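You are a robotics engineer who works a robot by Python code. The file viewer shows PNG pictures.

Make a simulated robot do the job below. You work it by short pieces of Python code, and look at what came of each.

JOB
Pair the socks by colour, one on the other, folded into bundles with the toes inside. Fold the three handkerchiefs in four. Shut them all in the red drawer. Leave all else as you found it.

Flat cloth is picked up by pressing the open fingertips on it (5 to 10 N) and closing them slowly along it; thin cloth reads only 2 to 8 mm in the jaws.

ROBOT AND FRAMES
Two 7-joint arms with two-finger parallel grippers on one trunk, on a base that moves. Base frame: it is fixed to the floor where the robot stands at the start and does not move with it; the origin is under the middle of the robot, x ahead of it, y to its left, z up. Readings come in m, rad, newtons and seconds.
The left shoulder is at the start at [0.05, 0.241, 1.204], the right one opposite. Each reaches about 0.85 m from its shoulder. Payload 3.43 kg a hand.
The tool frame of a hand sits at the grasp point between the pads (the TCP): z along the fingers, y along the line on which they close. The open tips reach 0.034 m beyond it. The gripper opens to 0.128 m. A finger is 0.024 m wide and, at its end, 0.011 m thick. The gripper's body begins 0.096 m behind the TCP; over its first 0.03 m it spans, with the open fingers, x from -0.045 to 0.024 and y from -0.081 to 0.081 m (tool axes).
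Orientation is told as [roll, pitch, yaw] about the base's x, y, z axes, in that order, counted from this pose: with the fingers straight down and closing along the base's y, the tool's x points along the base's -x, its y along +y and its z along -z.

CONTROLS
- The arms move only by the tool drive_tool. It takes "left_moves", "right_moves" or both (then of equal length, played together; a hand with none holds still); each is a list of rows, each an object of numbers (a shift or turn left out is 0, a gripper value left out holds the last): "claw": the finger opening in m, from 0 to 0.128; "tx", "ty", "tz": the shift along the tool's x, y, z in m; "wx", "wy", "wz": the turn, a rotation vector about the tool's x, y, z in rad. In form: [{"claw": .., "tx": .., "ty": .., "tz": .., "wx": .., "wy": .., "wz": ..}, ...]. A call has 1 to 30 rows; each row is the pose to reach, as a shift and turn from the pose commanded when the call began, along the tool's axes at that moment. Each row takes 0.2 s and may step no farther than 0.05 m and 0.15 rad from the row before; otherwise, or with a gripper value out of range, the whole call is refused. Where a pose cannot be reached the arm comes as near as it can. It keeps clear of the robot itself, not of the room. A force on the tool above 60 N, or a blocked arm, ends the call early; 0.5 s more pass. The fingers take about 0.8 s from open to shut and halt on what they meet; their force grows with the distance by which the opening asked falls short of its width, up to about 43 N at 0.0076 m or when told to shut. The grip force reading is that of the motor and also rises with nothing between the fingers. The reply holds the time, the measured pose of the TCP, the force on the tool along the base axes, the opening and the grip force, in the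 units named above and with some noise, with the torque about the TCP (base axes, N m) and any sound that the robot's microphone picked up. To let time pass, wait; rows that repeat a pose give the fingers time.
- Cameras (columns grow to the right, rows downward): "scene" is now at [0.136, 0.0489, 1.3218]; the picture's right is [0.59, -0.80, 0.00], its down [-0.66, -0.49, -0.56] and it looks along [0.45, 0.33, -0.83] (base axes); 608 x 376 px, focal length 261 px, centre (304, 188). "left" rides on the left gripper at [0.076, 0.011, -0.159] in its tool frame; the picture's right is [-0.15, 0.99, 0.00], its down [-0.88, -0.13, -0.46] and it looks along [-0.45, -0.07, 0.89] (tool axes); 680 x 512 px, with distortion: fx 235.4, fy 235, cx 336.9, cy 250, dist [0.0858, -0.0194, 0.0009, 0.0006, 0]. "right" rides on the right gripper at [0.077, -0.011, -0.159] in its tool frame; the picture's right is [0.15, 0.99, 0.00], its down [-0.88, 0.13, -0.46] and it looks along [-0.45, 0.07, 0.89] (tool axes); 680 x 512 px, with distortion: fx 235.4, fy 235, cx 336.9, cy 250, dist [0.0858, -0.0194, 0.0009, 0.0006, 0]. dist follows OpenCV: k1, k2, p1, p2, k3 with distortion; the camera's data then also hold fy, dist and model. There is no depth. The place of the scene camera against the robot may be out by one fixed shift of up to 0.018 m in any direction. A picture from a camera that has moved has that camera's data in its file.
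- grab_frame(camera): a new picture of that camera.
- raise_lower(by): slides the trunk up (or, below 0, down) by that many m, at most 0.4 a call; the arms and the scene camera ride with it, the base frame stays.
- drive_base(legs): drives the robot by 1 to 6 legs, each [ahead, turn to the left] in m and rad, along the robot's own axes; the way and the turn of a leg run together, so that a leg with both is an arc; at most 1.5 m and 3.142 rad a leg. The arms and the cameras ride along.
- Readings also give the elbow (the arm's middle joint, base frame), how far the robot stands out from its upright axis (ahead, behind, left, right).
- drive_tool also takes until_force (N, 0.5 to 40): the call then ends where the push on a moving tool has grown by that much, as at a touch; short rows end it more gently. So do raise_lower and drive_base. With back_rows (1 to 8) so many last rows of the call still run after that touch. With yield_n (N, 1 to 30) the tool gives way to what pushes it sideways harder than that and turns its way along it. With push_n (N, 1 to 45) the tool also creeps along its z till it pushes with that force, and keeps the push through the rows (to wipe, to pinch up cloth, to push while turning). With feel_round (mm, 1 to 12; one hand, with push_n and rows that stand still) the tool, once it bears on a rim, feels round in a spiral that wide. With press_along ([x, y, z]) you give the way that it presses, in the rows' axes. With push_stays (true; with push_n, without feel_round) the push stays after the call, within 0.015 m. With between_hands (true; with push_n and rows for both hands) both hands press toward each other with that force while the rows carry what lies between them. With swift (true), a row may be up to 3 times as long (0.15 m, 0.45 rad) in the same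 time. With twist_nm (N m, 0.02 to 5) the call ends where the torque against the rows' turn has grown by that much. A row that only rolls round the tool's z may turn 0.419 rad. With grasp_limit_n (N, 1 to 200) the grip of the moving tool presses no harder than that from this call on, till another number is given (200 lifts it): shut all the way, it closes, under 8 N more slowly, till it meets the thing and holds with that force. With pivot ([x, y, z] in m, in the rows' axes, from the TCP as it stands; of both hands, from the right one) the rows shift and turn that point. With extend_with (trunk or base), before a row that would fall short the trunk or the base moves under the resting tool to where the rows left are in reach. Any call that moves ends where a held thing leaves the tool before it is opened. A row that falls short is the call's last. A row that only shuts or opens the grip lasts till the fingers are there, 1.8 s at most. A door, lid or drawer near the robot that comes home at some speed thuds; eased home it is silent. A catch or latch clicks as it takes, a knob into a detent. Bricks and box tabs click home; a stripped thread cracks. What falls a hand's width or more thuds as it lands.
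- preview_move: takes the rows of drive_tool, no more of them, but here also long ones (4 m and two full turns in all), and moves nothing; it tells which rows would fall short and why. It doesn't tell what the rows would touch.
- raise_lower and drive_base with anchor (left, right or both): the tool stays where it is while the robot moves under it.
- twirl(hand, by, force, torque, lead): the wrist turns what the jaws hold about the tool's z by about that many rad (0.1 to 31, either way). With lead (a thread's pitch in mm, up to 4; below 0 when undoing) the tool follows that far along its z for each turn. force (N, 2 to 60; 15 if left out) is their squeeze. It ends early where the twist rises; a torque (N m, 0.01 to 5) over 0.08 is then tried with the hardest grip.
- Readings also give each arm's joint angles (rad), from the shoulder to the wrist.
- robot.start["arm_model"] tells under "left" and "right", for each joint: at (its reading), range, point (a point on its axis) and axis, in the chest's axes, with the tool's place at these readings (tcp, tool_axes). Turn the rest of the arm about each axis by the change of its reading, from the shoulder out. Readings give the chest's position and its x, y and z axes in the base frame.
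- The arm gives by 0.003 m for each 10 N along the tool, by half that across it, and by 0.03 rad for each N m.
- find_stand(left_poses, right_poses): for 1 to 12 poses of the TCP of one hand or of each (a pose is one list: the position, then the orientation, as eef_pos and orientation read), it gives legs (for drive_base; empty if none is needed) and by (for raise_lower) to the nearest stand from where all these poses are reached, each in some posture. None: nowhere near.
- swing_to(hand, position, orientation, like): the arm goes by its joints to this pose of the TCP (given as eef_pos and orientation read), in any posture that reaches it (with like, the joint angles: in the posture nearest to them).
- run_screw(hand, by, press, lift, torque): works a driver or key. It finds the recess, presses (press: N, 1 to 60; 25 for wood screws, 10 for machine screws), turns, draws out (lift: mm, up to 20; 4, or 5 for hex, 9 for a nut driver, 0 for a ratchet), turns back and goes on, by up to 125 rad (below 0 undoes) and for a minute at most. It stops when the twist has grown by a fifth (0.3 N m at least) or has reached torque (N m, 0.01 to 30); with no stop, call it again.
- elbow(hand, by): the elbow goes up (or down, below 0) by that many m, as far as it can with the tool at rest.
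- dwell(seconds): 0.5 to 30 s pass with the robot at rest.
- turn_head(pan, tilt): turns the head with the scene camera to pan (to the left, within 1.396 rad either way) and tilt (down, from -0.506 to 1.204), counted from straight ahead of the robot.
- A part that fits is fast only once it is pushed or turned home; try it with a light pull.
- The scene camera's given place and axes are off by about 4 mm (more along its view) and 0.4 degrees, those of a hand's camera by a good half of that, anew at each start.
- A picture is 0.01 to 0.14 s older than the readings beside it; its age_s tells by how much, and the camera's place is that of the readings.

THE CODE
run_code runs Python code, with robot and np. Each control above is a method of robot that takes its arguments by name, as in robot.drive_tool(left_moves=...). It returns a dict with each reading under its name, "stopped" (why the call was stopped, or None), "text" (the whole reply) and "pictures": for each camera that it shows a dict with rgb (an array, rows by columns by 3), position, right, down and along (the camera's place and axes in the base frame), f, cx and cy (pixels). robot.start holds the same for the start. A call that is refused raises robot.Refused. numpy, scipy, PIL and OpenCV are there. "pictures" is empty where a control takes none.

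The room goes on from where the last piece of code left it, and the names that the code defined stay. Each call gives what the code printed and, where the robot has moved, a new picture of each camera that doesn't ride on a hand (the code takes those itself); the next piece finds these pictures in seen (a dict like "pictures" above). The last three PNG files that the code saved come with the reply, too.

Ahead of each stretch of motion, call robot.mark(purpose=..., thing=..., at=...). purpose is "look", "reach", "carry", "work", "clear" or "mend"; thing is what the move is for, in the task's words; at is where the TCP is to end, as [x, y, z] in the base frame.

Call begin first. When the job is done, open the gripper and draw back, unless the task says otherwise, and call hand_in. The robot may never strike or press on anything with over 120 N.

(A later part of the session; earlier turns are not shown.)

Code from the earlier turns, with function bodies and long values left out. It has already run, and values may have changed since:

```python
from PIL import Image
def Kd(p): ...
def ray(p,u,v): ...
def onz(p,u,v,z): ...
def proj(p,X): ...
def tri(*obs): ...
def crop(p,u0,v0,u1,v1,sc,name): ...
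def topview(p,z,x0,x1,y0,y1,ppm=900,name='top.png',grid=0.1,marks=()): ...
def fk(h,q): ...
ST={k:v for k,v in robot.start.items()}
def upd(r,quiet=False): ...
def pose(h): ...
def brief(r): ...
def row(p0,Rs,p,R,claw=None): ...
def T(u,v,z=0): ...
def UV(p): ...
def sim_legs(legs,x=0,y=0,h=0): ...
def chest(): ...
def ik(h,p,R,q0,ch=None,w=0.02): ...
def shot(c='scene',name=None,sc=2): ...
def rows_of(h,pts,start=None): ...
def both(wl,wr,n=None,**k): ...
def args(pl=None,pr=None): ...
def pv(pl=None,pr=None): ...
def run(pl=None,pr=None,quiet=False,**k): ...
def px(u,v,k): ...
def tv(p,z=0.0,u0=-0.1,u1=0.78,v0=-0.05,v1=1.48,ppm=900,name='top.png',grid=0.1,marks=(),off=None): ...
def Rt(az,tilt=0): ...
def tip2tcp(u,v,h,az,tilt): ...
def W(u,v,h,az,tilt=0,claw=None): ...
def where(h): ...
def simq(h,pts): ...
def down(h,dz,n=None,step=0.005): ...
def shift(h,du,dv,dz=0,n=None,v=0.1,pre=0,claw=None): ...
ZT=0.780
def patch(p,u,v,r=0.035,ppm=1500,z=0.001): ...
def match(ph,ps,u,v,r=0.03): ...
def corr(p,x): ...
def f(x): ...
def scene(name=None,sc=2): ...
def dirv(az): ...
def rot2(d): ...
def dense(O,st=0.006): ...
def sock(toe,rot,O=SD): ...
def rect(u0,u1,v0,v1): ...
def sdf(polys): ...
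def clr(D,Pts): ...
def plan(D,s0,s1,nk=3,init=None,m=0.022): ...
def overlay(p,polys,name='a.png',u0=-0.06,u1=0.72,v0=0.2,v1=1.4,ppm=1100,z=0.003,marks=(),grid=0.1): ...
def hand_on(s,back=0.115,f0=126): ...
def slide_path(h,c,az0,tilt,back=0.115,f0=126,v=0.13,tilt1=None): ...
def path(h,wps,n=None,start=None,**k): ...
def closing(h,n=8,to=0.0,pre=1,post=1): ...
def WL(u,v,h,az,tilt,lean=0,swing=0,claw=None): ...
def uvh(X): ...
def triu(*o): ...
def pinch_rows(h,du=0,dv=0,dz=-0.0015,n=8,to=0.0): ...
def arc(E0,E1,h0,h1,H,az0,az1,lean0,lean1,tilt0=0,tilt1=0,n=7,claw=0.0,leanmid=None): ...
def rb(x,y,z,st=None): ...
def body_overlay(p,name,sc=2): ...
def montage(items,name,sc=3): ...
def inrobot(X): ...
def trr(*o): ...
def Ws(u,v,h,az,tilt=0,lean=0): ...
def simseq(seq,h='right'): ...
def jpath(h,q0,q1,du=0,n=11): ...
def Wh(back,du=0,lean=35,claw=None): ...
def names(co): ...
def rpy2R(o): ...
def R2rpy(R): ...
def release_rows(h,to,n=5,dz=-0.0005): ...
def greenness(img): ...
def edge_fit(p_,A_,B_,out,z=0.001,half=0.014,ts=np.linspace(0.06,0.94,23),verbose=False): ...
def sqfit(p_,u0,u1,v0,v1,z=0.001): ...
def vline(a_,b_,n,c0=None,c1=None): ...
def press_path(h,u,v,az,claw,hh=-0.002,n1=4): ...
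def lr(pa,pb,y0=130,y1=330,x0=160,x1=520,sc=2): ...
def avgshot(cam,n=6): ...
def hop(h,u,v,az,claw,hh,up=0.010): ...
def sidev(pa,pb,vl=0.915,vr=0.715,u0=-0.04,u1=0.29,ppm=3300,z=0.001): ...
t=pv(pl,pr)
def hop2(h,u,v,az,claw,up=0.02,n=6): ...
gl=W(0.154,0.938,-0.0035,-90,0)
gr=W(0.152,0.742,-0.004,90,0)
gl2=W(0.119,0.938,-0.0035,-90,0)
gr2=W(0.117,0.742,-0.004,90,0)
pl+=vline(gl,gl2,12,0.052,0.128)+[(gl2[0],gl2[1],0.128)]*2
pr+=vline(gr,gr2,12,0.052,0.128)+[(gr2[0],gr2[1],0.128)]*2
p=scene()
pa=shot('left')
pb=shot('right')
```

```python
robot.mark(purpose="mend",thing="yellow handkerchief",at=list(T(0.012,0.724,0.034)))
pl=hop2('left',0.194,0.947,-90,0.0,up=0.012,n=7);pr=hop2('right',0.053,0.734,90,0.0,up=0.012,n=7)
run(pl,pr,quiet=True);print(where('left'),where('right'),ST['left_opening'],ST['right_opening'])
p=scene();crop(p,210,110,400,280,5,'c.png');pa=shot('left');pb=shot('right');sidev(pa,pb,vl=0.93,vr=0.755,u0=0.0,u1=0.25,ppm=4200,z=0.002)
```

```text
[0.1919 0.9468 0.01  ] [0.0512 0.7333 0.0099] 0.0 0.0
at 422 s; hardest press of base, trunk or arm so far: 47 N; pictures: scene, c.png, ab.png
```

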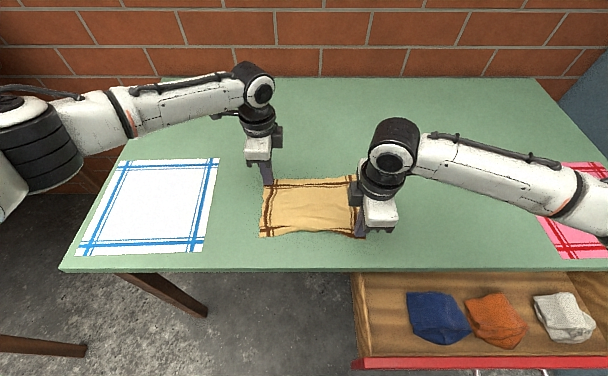

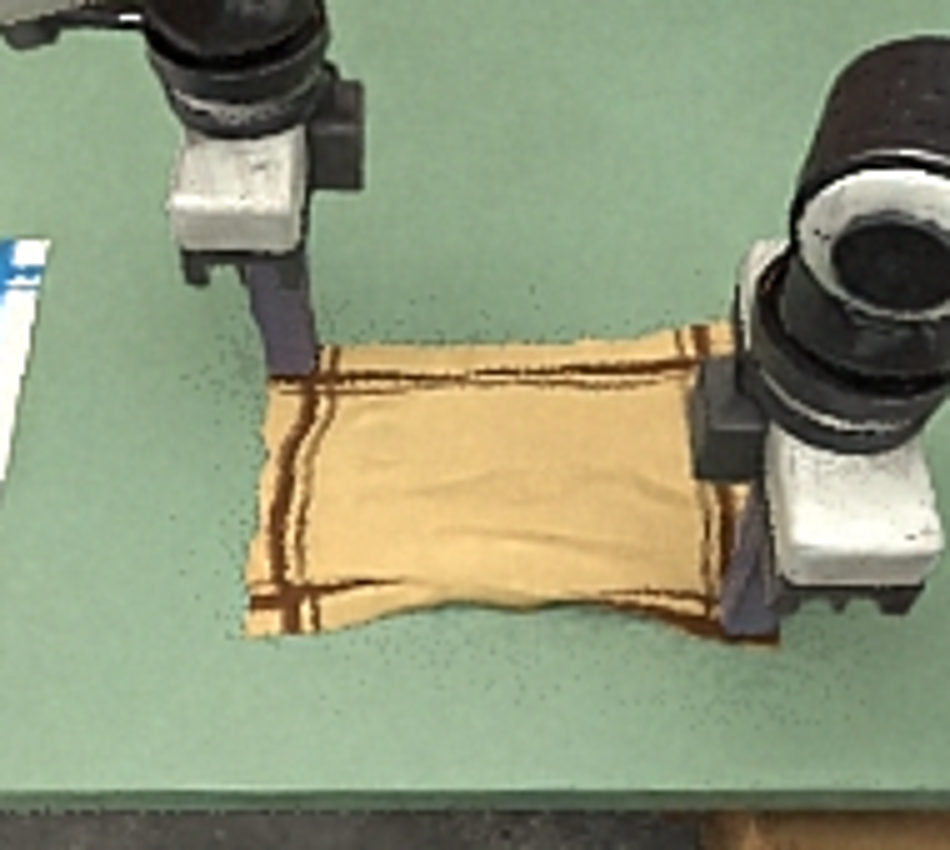

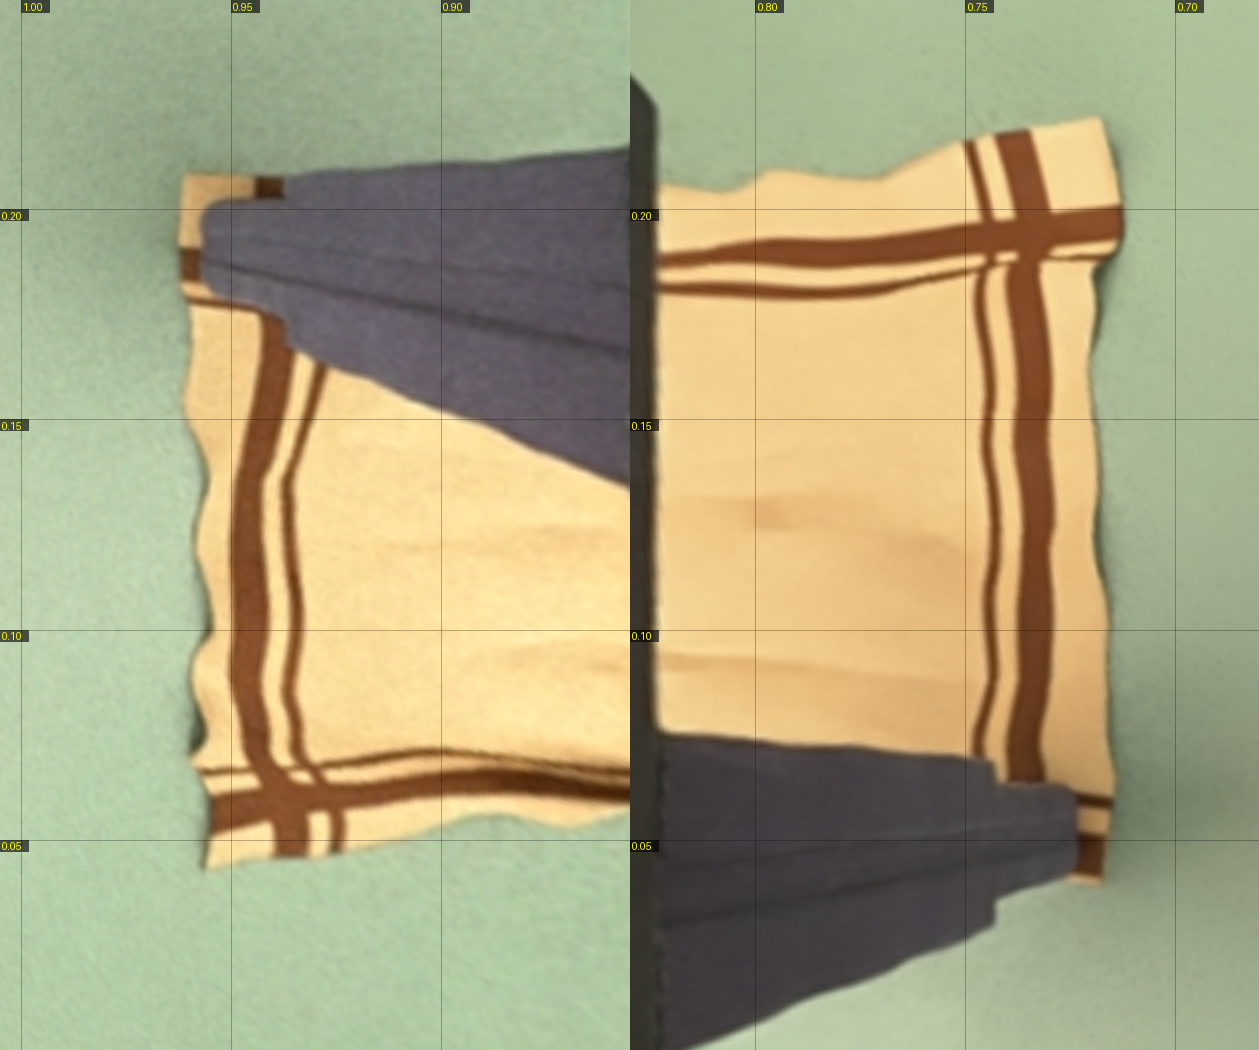

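```python
gl=W(0.194,0.947,-0.003,-90,0);gr=W(0.053,0.731,-0.0036,90,0)
pl=vline(pose('left'),gl,4)+[gl];pr=vline(pose('right'),gr,4)+[gr]
pl+=path('left',[W(0.232,0.957,-0.003,-90,0)],n=10,start=gl[:2]);pr+=path('right',[W(0.016,0.722,-0.0036,90,0)],n=10,start=gr[:2])
pl+=pl[-1:]*2;pr+=pr[-1:]*2
t=pv(pl,pr)
if 'short' not in t: run(pl,pr)
print(where('left'),where('right'))
p=scene();crop(p,210,110,400,280,5,'c.png');pa=shot('left');pb=shot('right');sidev(pa,pb,vl=0.93,vr=0.755,u0=-0.02,u1=0.27,ppm=3600,z=0.002)
```

```text
preview(17 rows): every row is in reach
t=425.5 stopped=None
  left [0.7368, 1.012, 0.8151] [0.002, 0.0, -1.483] F [-2.6, -1.5, 8.1] open 0.0 gf 29.8 q [1.292, 0.155, -1.573, 0.789, 1.405, -1.346, -0.922] elb [0.48, 1.151, 1.121]
  right [0.543, 0.7623, 0.8145] [-0.012, 0.0, 1.66] F [3.8, 0.9, 9.4] open 0.0 gf 30.8 q [0.96, 0.621, -1.381, 1.943, 1.04, -1.574, -0.298] elb [0.462, 0.472, 1.058]
  > left joints allow a turn about the tool's z of: [2.094, -3.84]
  > right joints allow a turn about the tool's z of: [3.665, -2.793]
  > hardest press of base, trunk or arm so far: 47 N
  > stops so far: 1
[0.2319 0.9561 0.0011] [1.840e-02 7.233e-01 5.000e-04]
at 426 s; hardest press of base, trunk or arm so far: 47 N; pictures: scene, c.png, ab.png
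```

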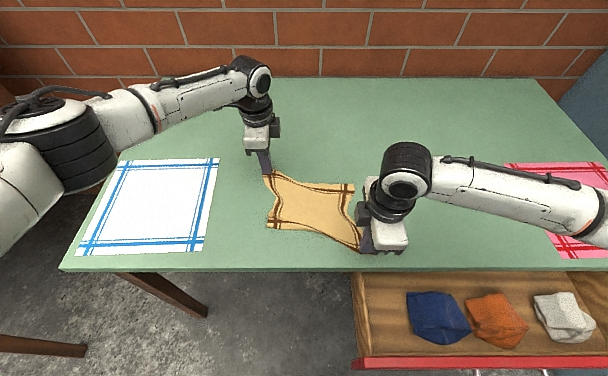

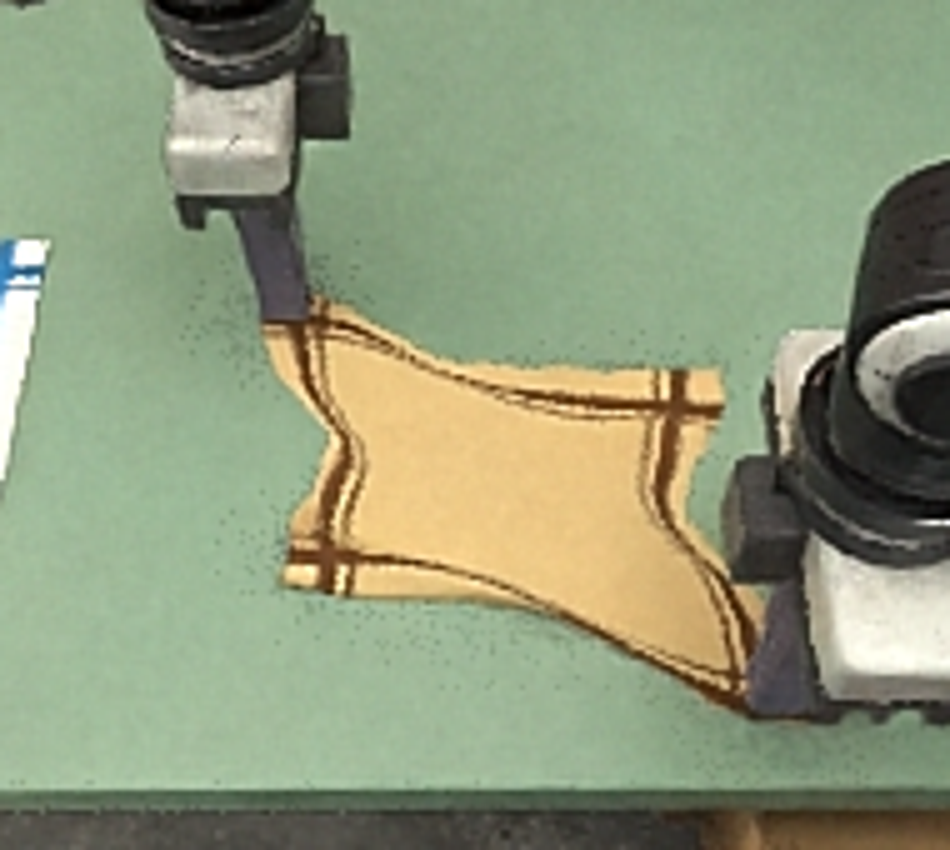

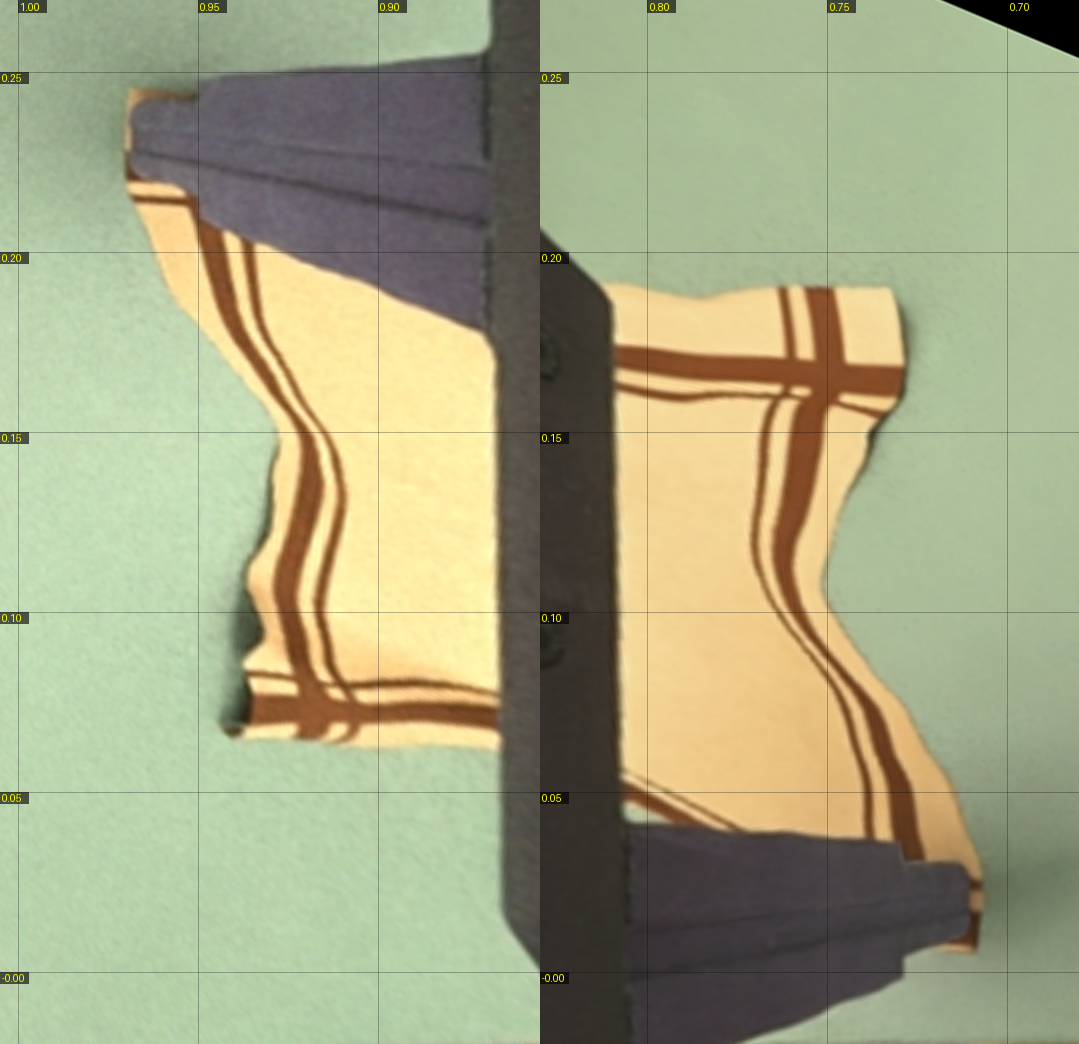

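```python
run(shift('left',0,0,0.018,n=4),shift('right',0,0,0.018,n=4),quiet=True)
p1=scene();upd(robot.dwell(seconds=5),True);p=scene()
Image.fromarray(np.hstack([p1['rgb'][150:270,240:400],p['rgb'][150:270,240:400]])).resize((1600,600),Image.LANCZOS).save('c.png')
pa=shot('left');pb=shot('right');sidev(pa,pb,vl=0.93,vr=0.755,u0=-0.02,u1=0.27,ppm=3600,z=0.002)
```

```text
at 432 s; hardest press of base, trunk or arm so far: 47 N; pictures: scene, c.png, ab.png
```

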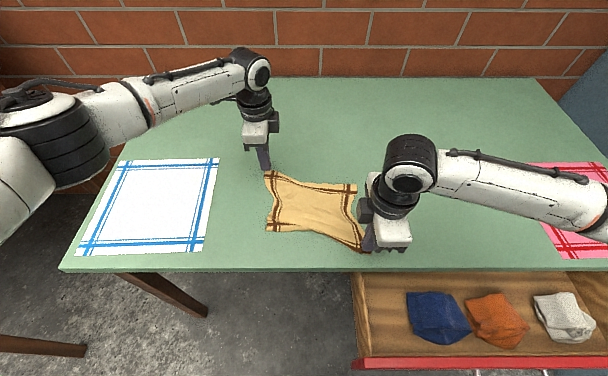

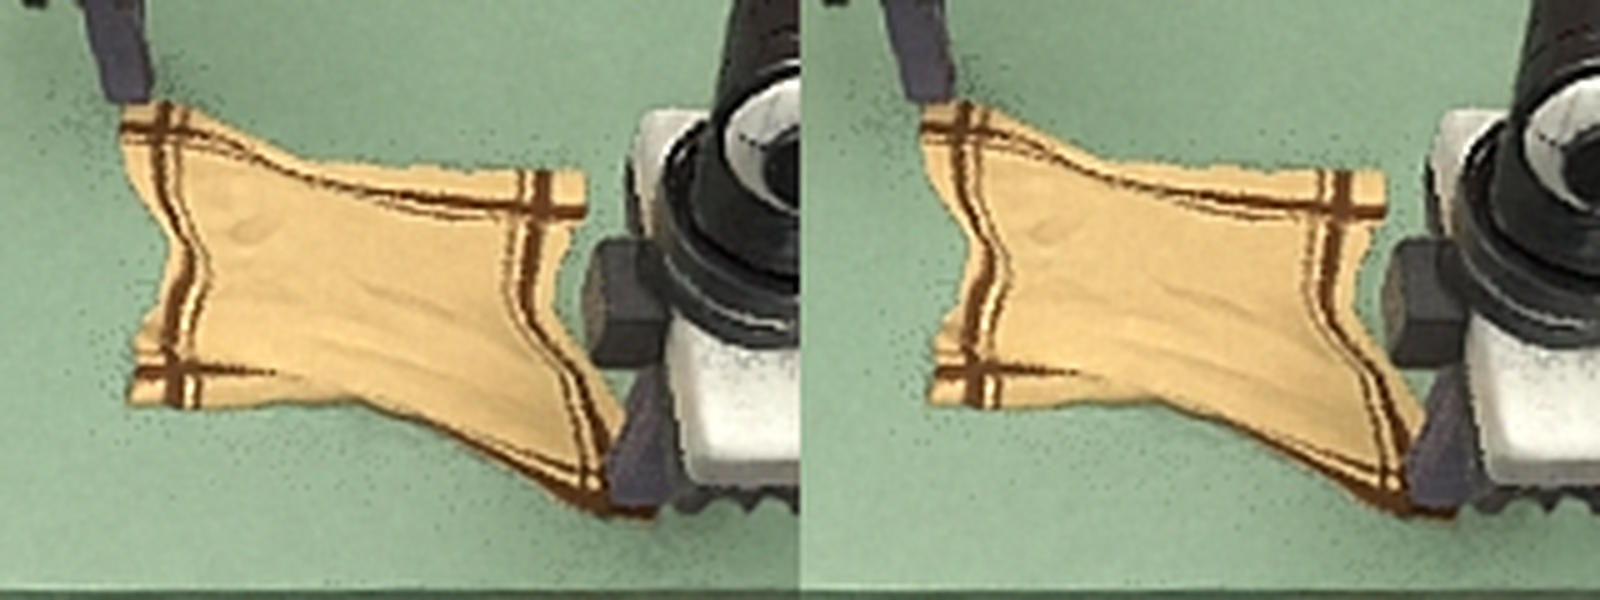

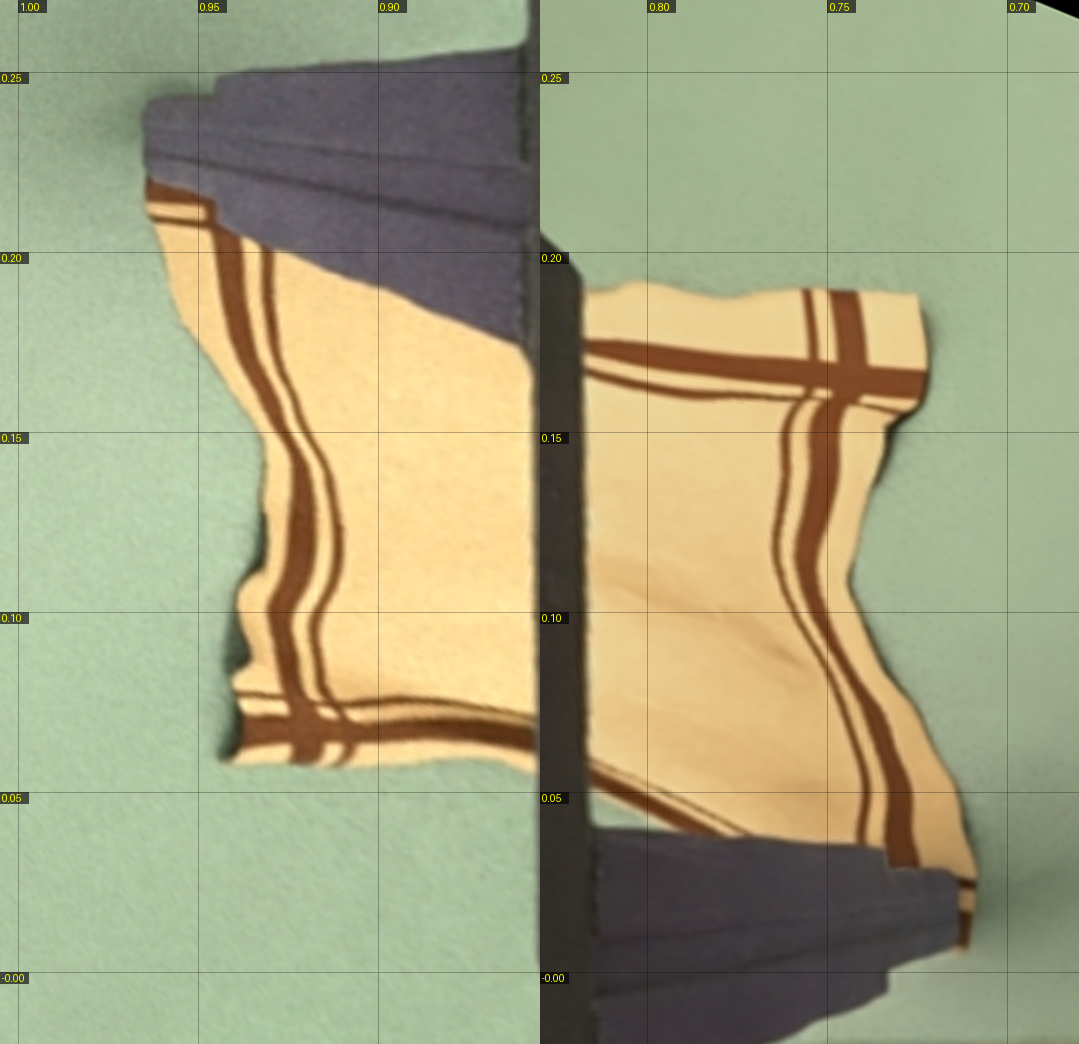

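```python
gl=W(0.069,0.926,-0.003,-90,0);gr=W(0.178,0.737,-0.0036,90,0)
pl,pr=both([W(0.15,0.94,0.025,-90,0),W(0.069,0.926,0.012,-90,0)],[W(0.10,0.73,0.025,90,0),W(0.178,0.737,0.012,90,0)],v=0.16)
pl+=vline(pl[-1],gl,3)+[gl];pr+=vline(pr[-1],gr,3)+[gr]
pl+=path('left',[W(0.014,0.962,-0.003,-90,0)],n=13,start=gl[:2]);pr+=path('right',[W(0.24,0.723,-0.0036,90,0)],n=13,start=gr[:2])
pl+=pl[-1:];pr+=pr[-1:]
t=pv(pl,pr)
if 'short' not in t: run(pl,pr)
print(where('left'),where('right'))
p=scene();crop(p,210,110,400,280,5,'c.png');pa=shot('left');pb=shot('right');sidev(pa,pb,vl=0.93,vr=0.755,u0=-0.02,u1=0.27,ppm=3600,z=0.002)
```

```text
preview(26 rows): every row is in reach
t=436.9 stopped=None
  left [0.5216, 0.9989, 0.815] [0.01, -0.009, -1.494] F [5.1, -3.0, 9.7] open 0.0 gf 29.4 q [1.253, 0.6, -1.721, 1.932, 1.194, -1.354, -0.192] elb [0.424, 1.277, 1.119]
  right [0.7627, 0.7814, 0.8142] [0.002, -0.002, 1.653] F [-1.5, 0.4, 9.2] open 0.0 gf 30.9 q [1.185, 0.159, -1.283, 0.768, 1.152, -1.449, -0.986] elb [0.52, 0.612, 1.095]
  > left joints allow a turn about the tool's z of: [2.793, -3.665]
  > right joints allow a turn about the tool's z of: [4.014, -1.92]
  > hardest press of base, trunk or arm so far: 47 N
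  > stops so far: 1
[0.0167 0.9614 0.001 ] [2.385e-01 7.240e-01 2.000e-04]
at 437 s; hardest press of base, trunk or arm so far: 47 N; pictures: scene, c.png, ab.png
```

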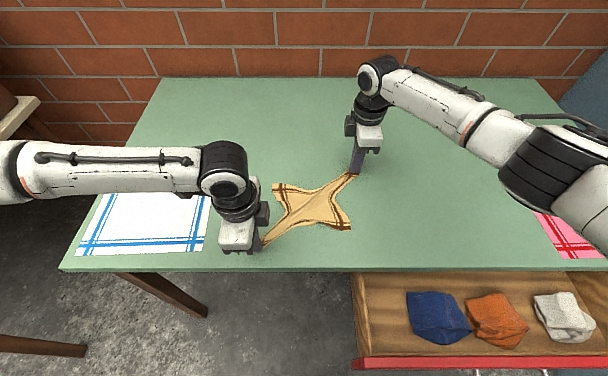

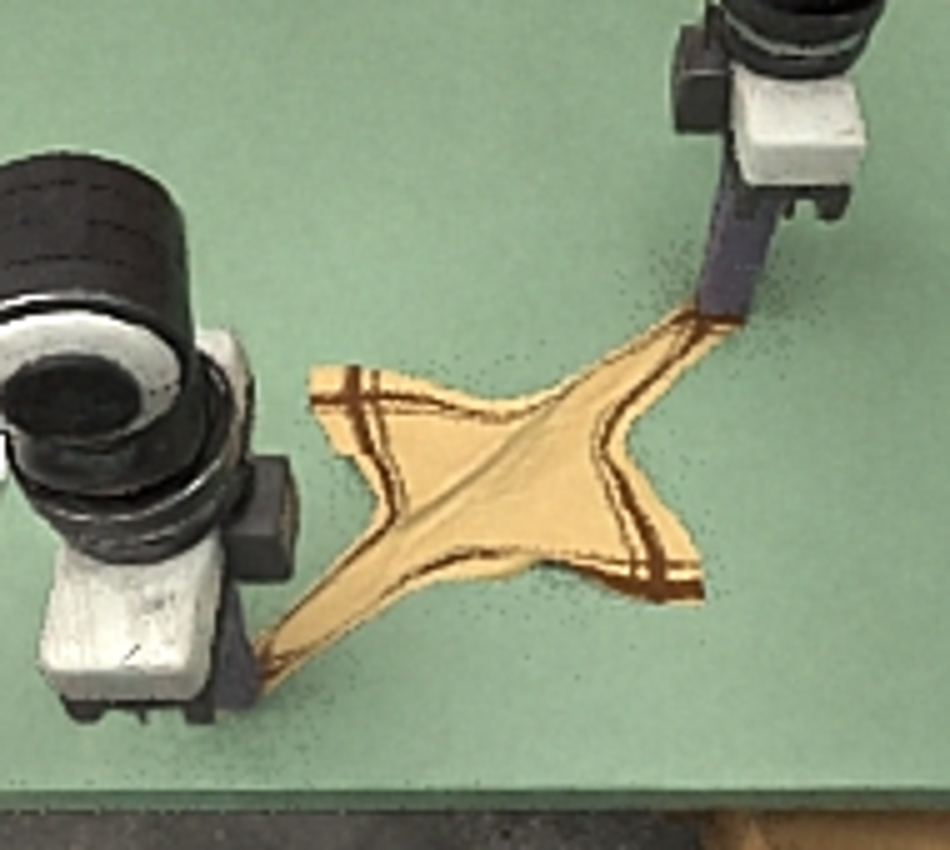

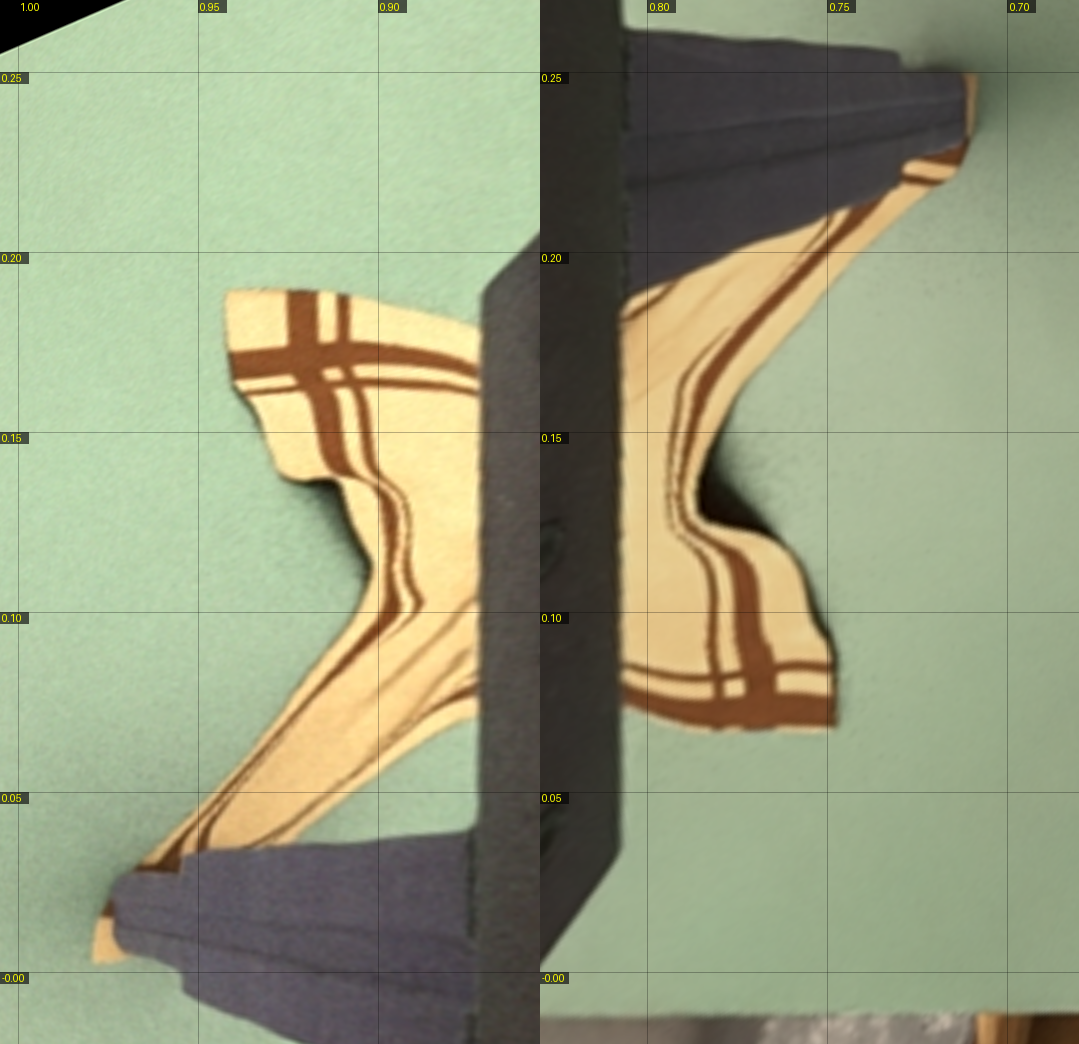

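```python
robot.mark(purpose="mend",thing="yellow handkerchief",at=list(T(0.221,0.74,0.034)))
pl0,Rl0=pose('left');pr0,Rr0=pose('right')
wl=[(pl0+[0,0,0.022],Rl0,0.0),W(0.09,0.945,0.04,-65,0,0.03),W(0.162,0.912,0.03,-45,0,0.052),W(0.162,0.912,0.018,-45,0,0.052)]
wr=[(pr0+[0,0,0.022],Rr0,0.0),W(0.228,0.732,0.03,65,0,0.03),W(0.219,0.741,0.018,45,0,0.052)]
pl,pr=both(wl,wr,v=0.16)
t=pv(pl,pr)
if 'short' not in t: run(pl,pr,quiet=True)
print(where('left'),where('right'))
p=scene();crop(p,210,110,400,280,5,'c.png');pa=shot('left');pb=shot('right')
overlay(pa,[],'c0.png',0.0,0.27,0.80,1.0,3600,0.002,grid=0.05);overlay(pb,[],'c1.png',0.05,0.28,0.67,0.87,3600,0.002,grid=0.05)
```

```text
preview(11 rows): every row is in reach
[0.161  0.9138 0.0117] [0.2208 0.7402 0.0148]
at 440 s; hardest press of base, trunk or arm so far: 47 N; pictures: scene, c.png, c0.png, c1.png
```

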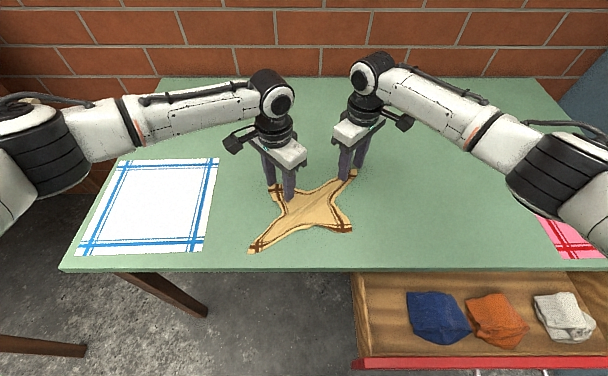

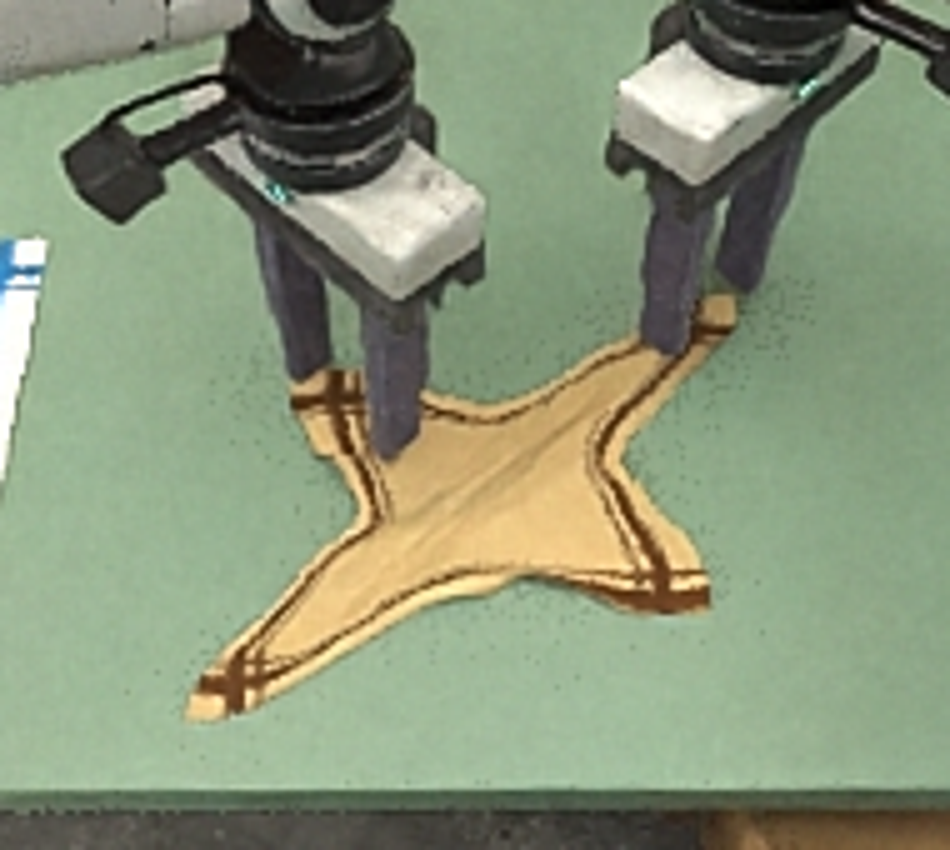

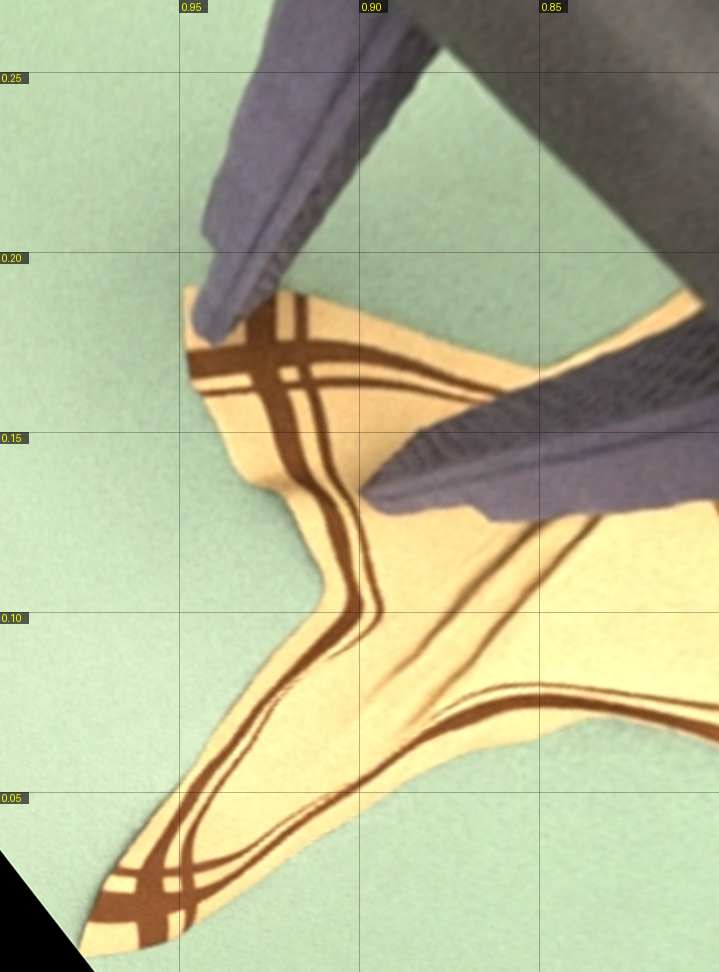

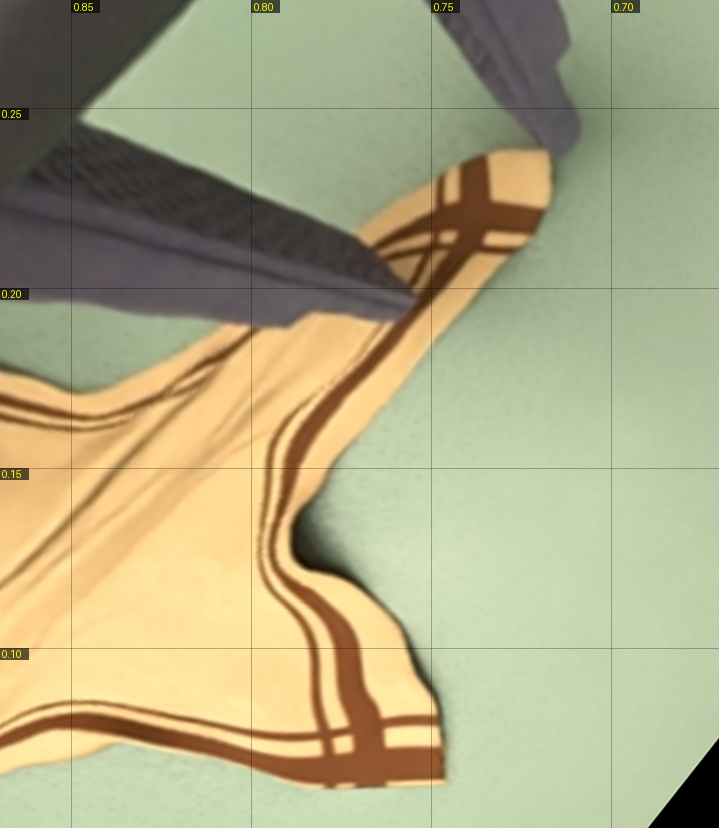

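```python
gl=W(0.160,0.917,-0.0025,-45,0);gr=W(0.207,0.749,-0.003,45,0)
ar=W(0.207,0.749,0.008,45,0);al=W(0.160,0.917,0.008,-45,0)
pl=vline(pose('left'),al,2)+vline(al,gl,3)+[gl];pr=vline(pose('right'),ar,2)+vline(ar,gr,3)+[gr]
pl+=vline(gl,gl,11,0.052,0.016)+[(gl[0],gl[1],0.016)];pr+=vline(gr,gr,11,0.052,0.016)+[(gr[0],gr[1],0.016)]
run(pl,pr);print(where('left'),where('right'))
p=scene();crop(p,210,110,400,280,5,'c.png');pa=shot('left');pb=shot('right');lr(pa,pb,150,310,250,430,4)
```

```text
t=445.5 stopped=None
  left [0.668, 0.9663, 0.8151] [-0.002, -0.007, -0.7] F [0.9, 0.0, 7.0] open 0.0158 gf 0.9 q [1.251, 0.267, -1.571, 1.227, 1.307, -1.384, 0.194] elb [0.469, 1.185, 1.11]
  right [0.7296, 0.8034, 0.8144] [0.002, -0.007, 0.867] F [1.4, 0.2, 7.7] open 0.0151 gf 1.1 q [1.129, 0.209, -1.264, 0.99, 1.103, -1.494, -0.049] elb [0.513, 0.5961, 1.08]
  > left joints allow a turn about the tool's z of: [3.142, -3.491]
  > right joints allow a turn about the tool's z of: [3.491, -2.967]
  > hardest press of base, trunk or arm so far: 47 N
  > stops so far: 1
[0.1591 0.9165 0.0011] [2.070e-01 7.485e-01 4.000e-04]
at 446 s; hardest press of base, trunk or arm so far: 47 N; pictures: scene, c.png, lr.png
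```

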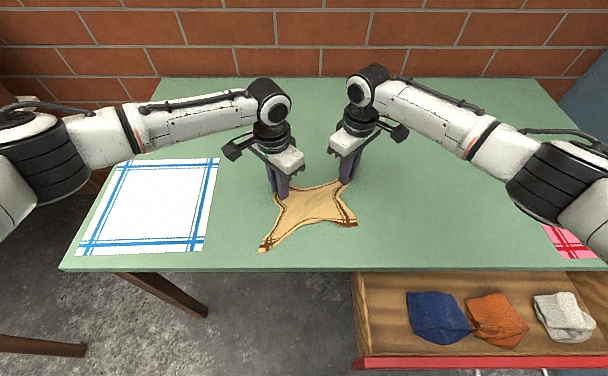

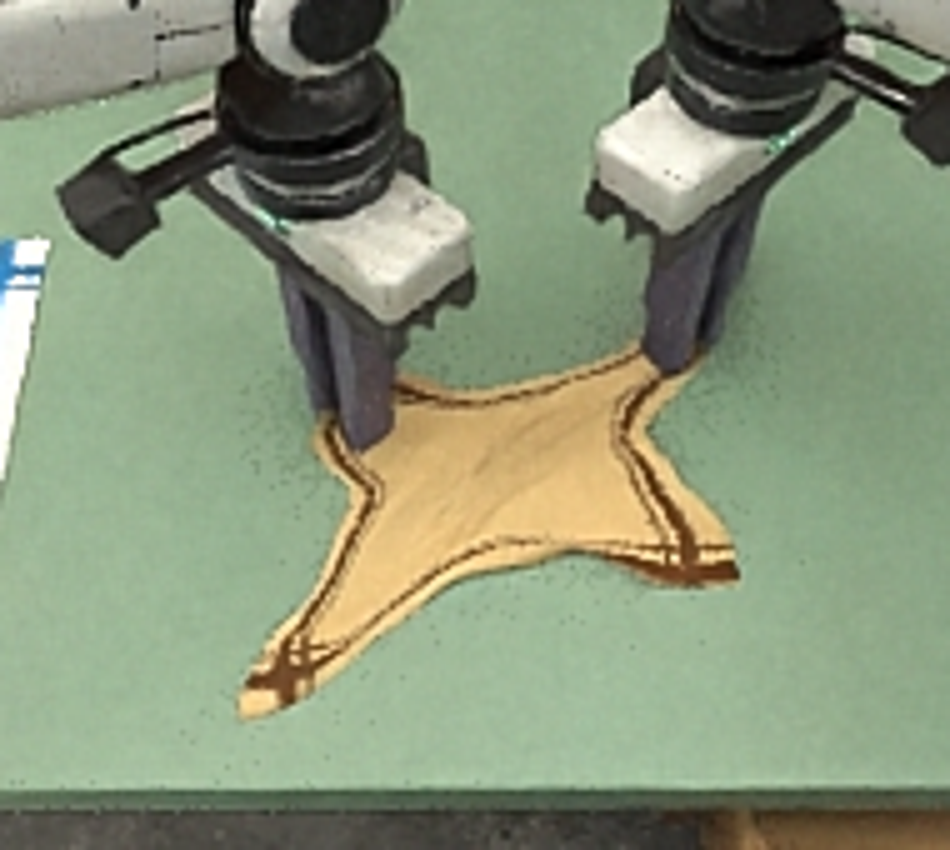

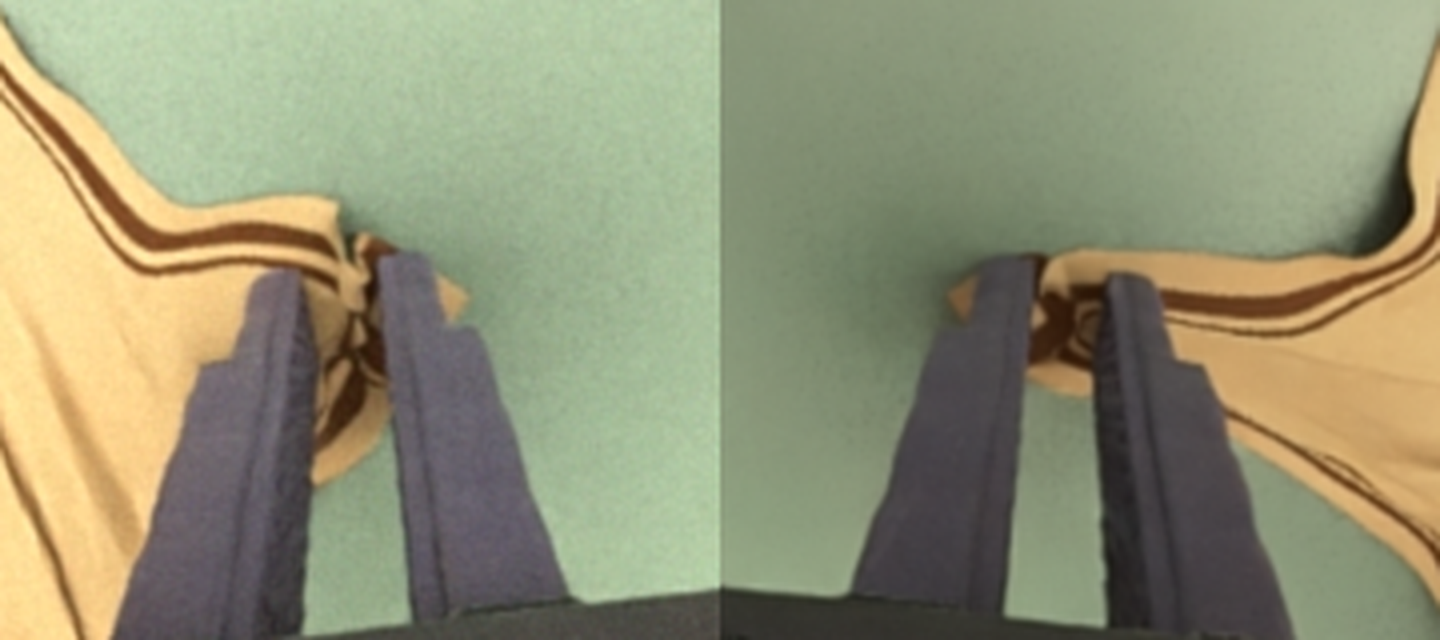

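```python
gl=pose('left');gr=pose('right')
pl=vline(gl,gl,3,0.015,0.0)+[(gl[0],gl[1],0.0)];pr=vline(gr,gr,3,0.015,0.0)+[(gr[0],gr[1],0.0)]
run(pl,pr)
if ST['left_grip_force' if 'left_grip_force' in ST else [k_ for k_ in ST if k_.startswith('left_grip')][0]]>38:
    pl,pr=both([W(0.16,0.925,0.08,-55,0),W(0.16,0.945,0.2,-75,0),W(0.16,0.95,0.29,-85,0)],[W(0.19,0.75,0.08,55,0),W(0.165,0.755,0.2,75,0),W(0.16,0.755,0.29,85,0)],v=0.12)
    t=pv(pl,pr)
    if 'short' not in t: run(pl,pr)
print(where('left'),where('right'))
p=scene('s.png');crop(p,210,40,420,250,5,'c.png');pa=shot('left');pb=shot('right');lr(pa,pb,110,330,220,460,3)
```

```text
t=447.5 stopped=None
  left [0.6683, 0.9663, 0.8151] [-0.002, -0.002, -0.703] F [0.7, -0.2, 7.6] open 0.0018 gf 42.9 q [1.251, 0.264, -1.571, 1.22, 1.309, -1.388, 0.187] elb [0.469, 1.184, 1.11]
  right [0.7294, 0.804, 0.8143] [0.0, -0.009, 0.869] F [2.0, 0.6, 7.4] open 0.0018 gf 43.0 q [1.129, 0.209, -1.264, 0.995, 1.1, -1.494, -0.045] elb [0.513, 0.595, 1.079]
  > left joints allow a turn about the tool's z of: [3.142, -3.491]
  > right joints allow a turn about the tool's z of: [3.491, -2.967]
  > hardest press of base, trunk or arm so far: 47 N
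  > stops so far: 1
preview(15 rows): every row is in reach
t=451.0 stopped=None
  left [0.6654, 1.0014, 1.101] [-0.003, -0.004, -1.394] F [0.3, -0.4, 0.7] open 0.0018 gf 42.9 q [1.765, 0.37, -1.442, 1.321, 1.705, -1.806, -0.504] elb [0.467, 1.216, 1.264]
  right [0.6837, 0.8058, 1.101] [0.011, 0.0, 1.56] F [3.7, 0.3, 0.1] open 0.0018 gf 42.9 q [1.747, 0.332, -1.412, 1.29, 1.684, -1.827, -0.483] elb [0.53, 0.56, 1.26]
  > left joints allow a turn about the tool's z of: [2.443, -3.491]
  > right joints allow a turn about the tool's z of: [3.491, -2.443]
  > hardest press of base, trunk or arm so far: 47 N
  > stops so far: 1
[0.1597 0.9517 0.287 ] [0.1615 0.755  0.287 ]
at 451 s; hardest press of base, trunk or arm so far: 47 N; pictures: scene, s.png, c.png, lr.png
```

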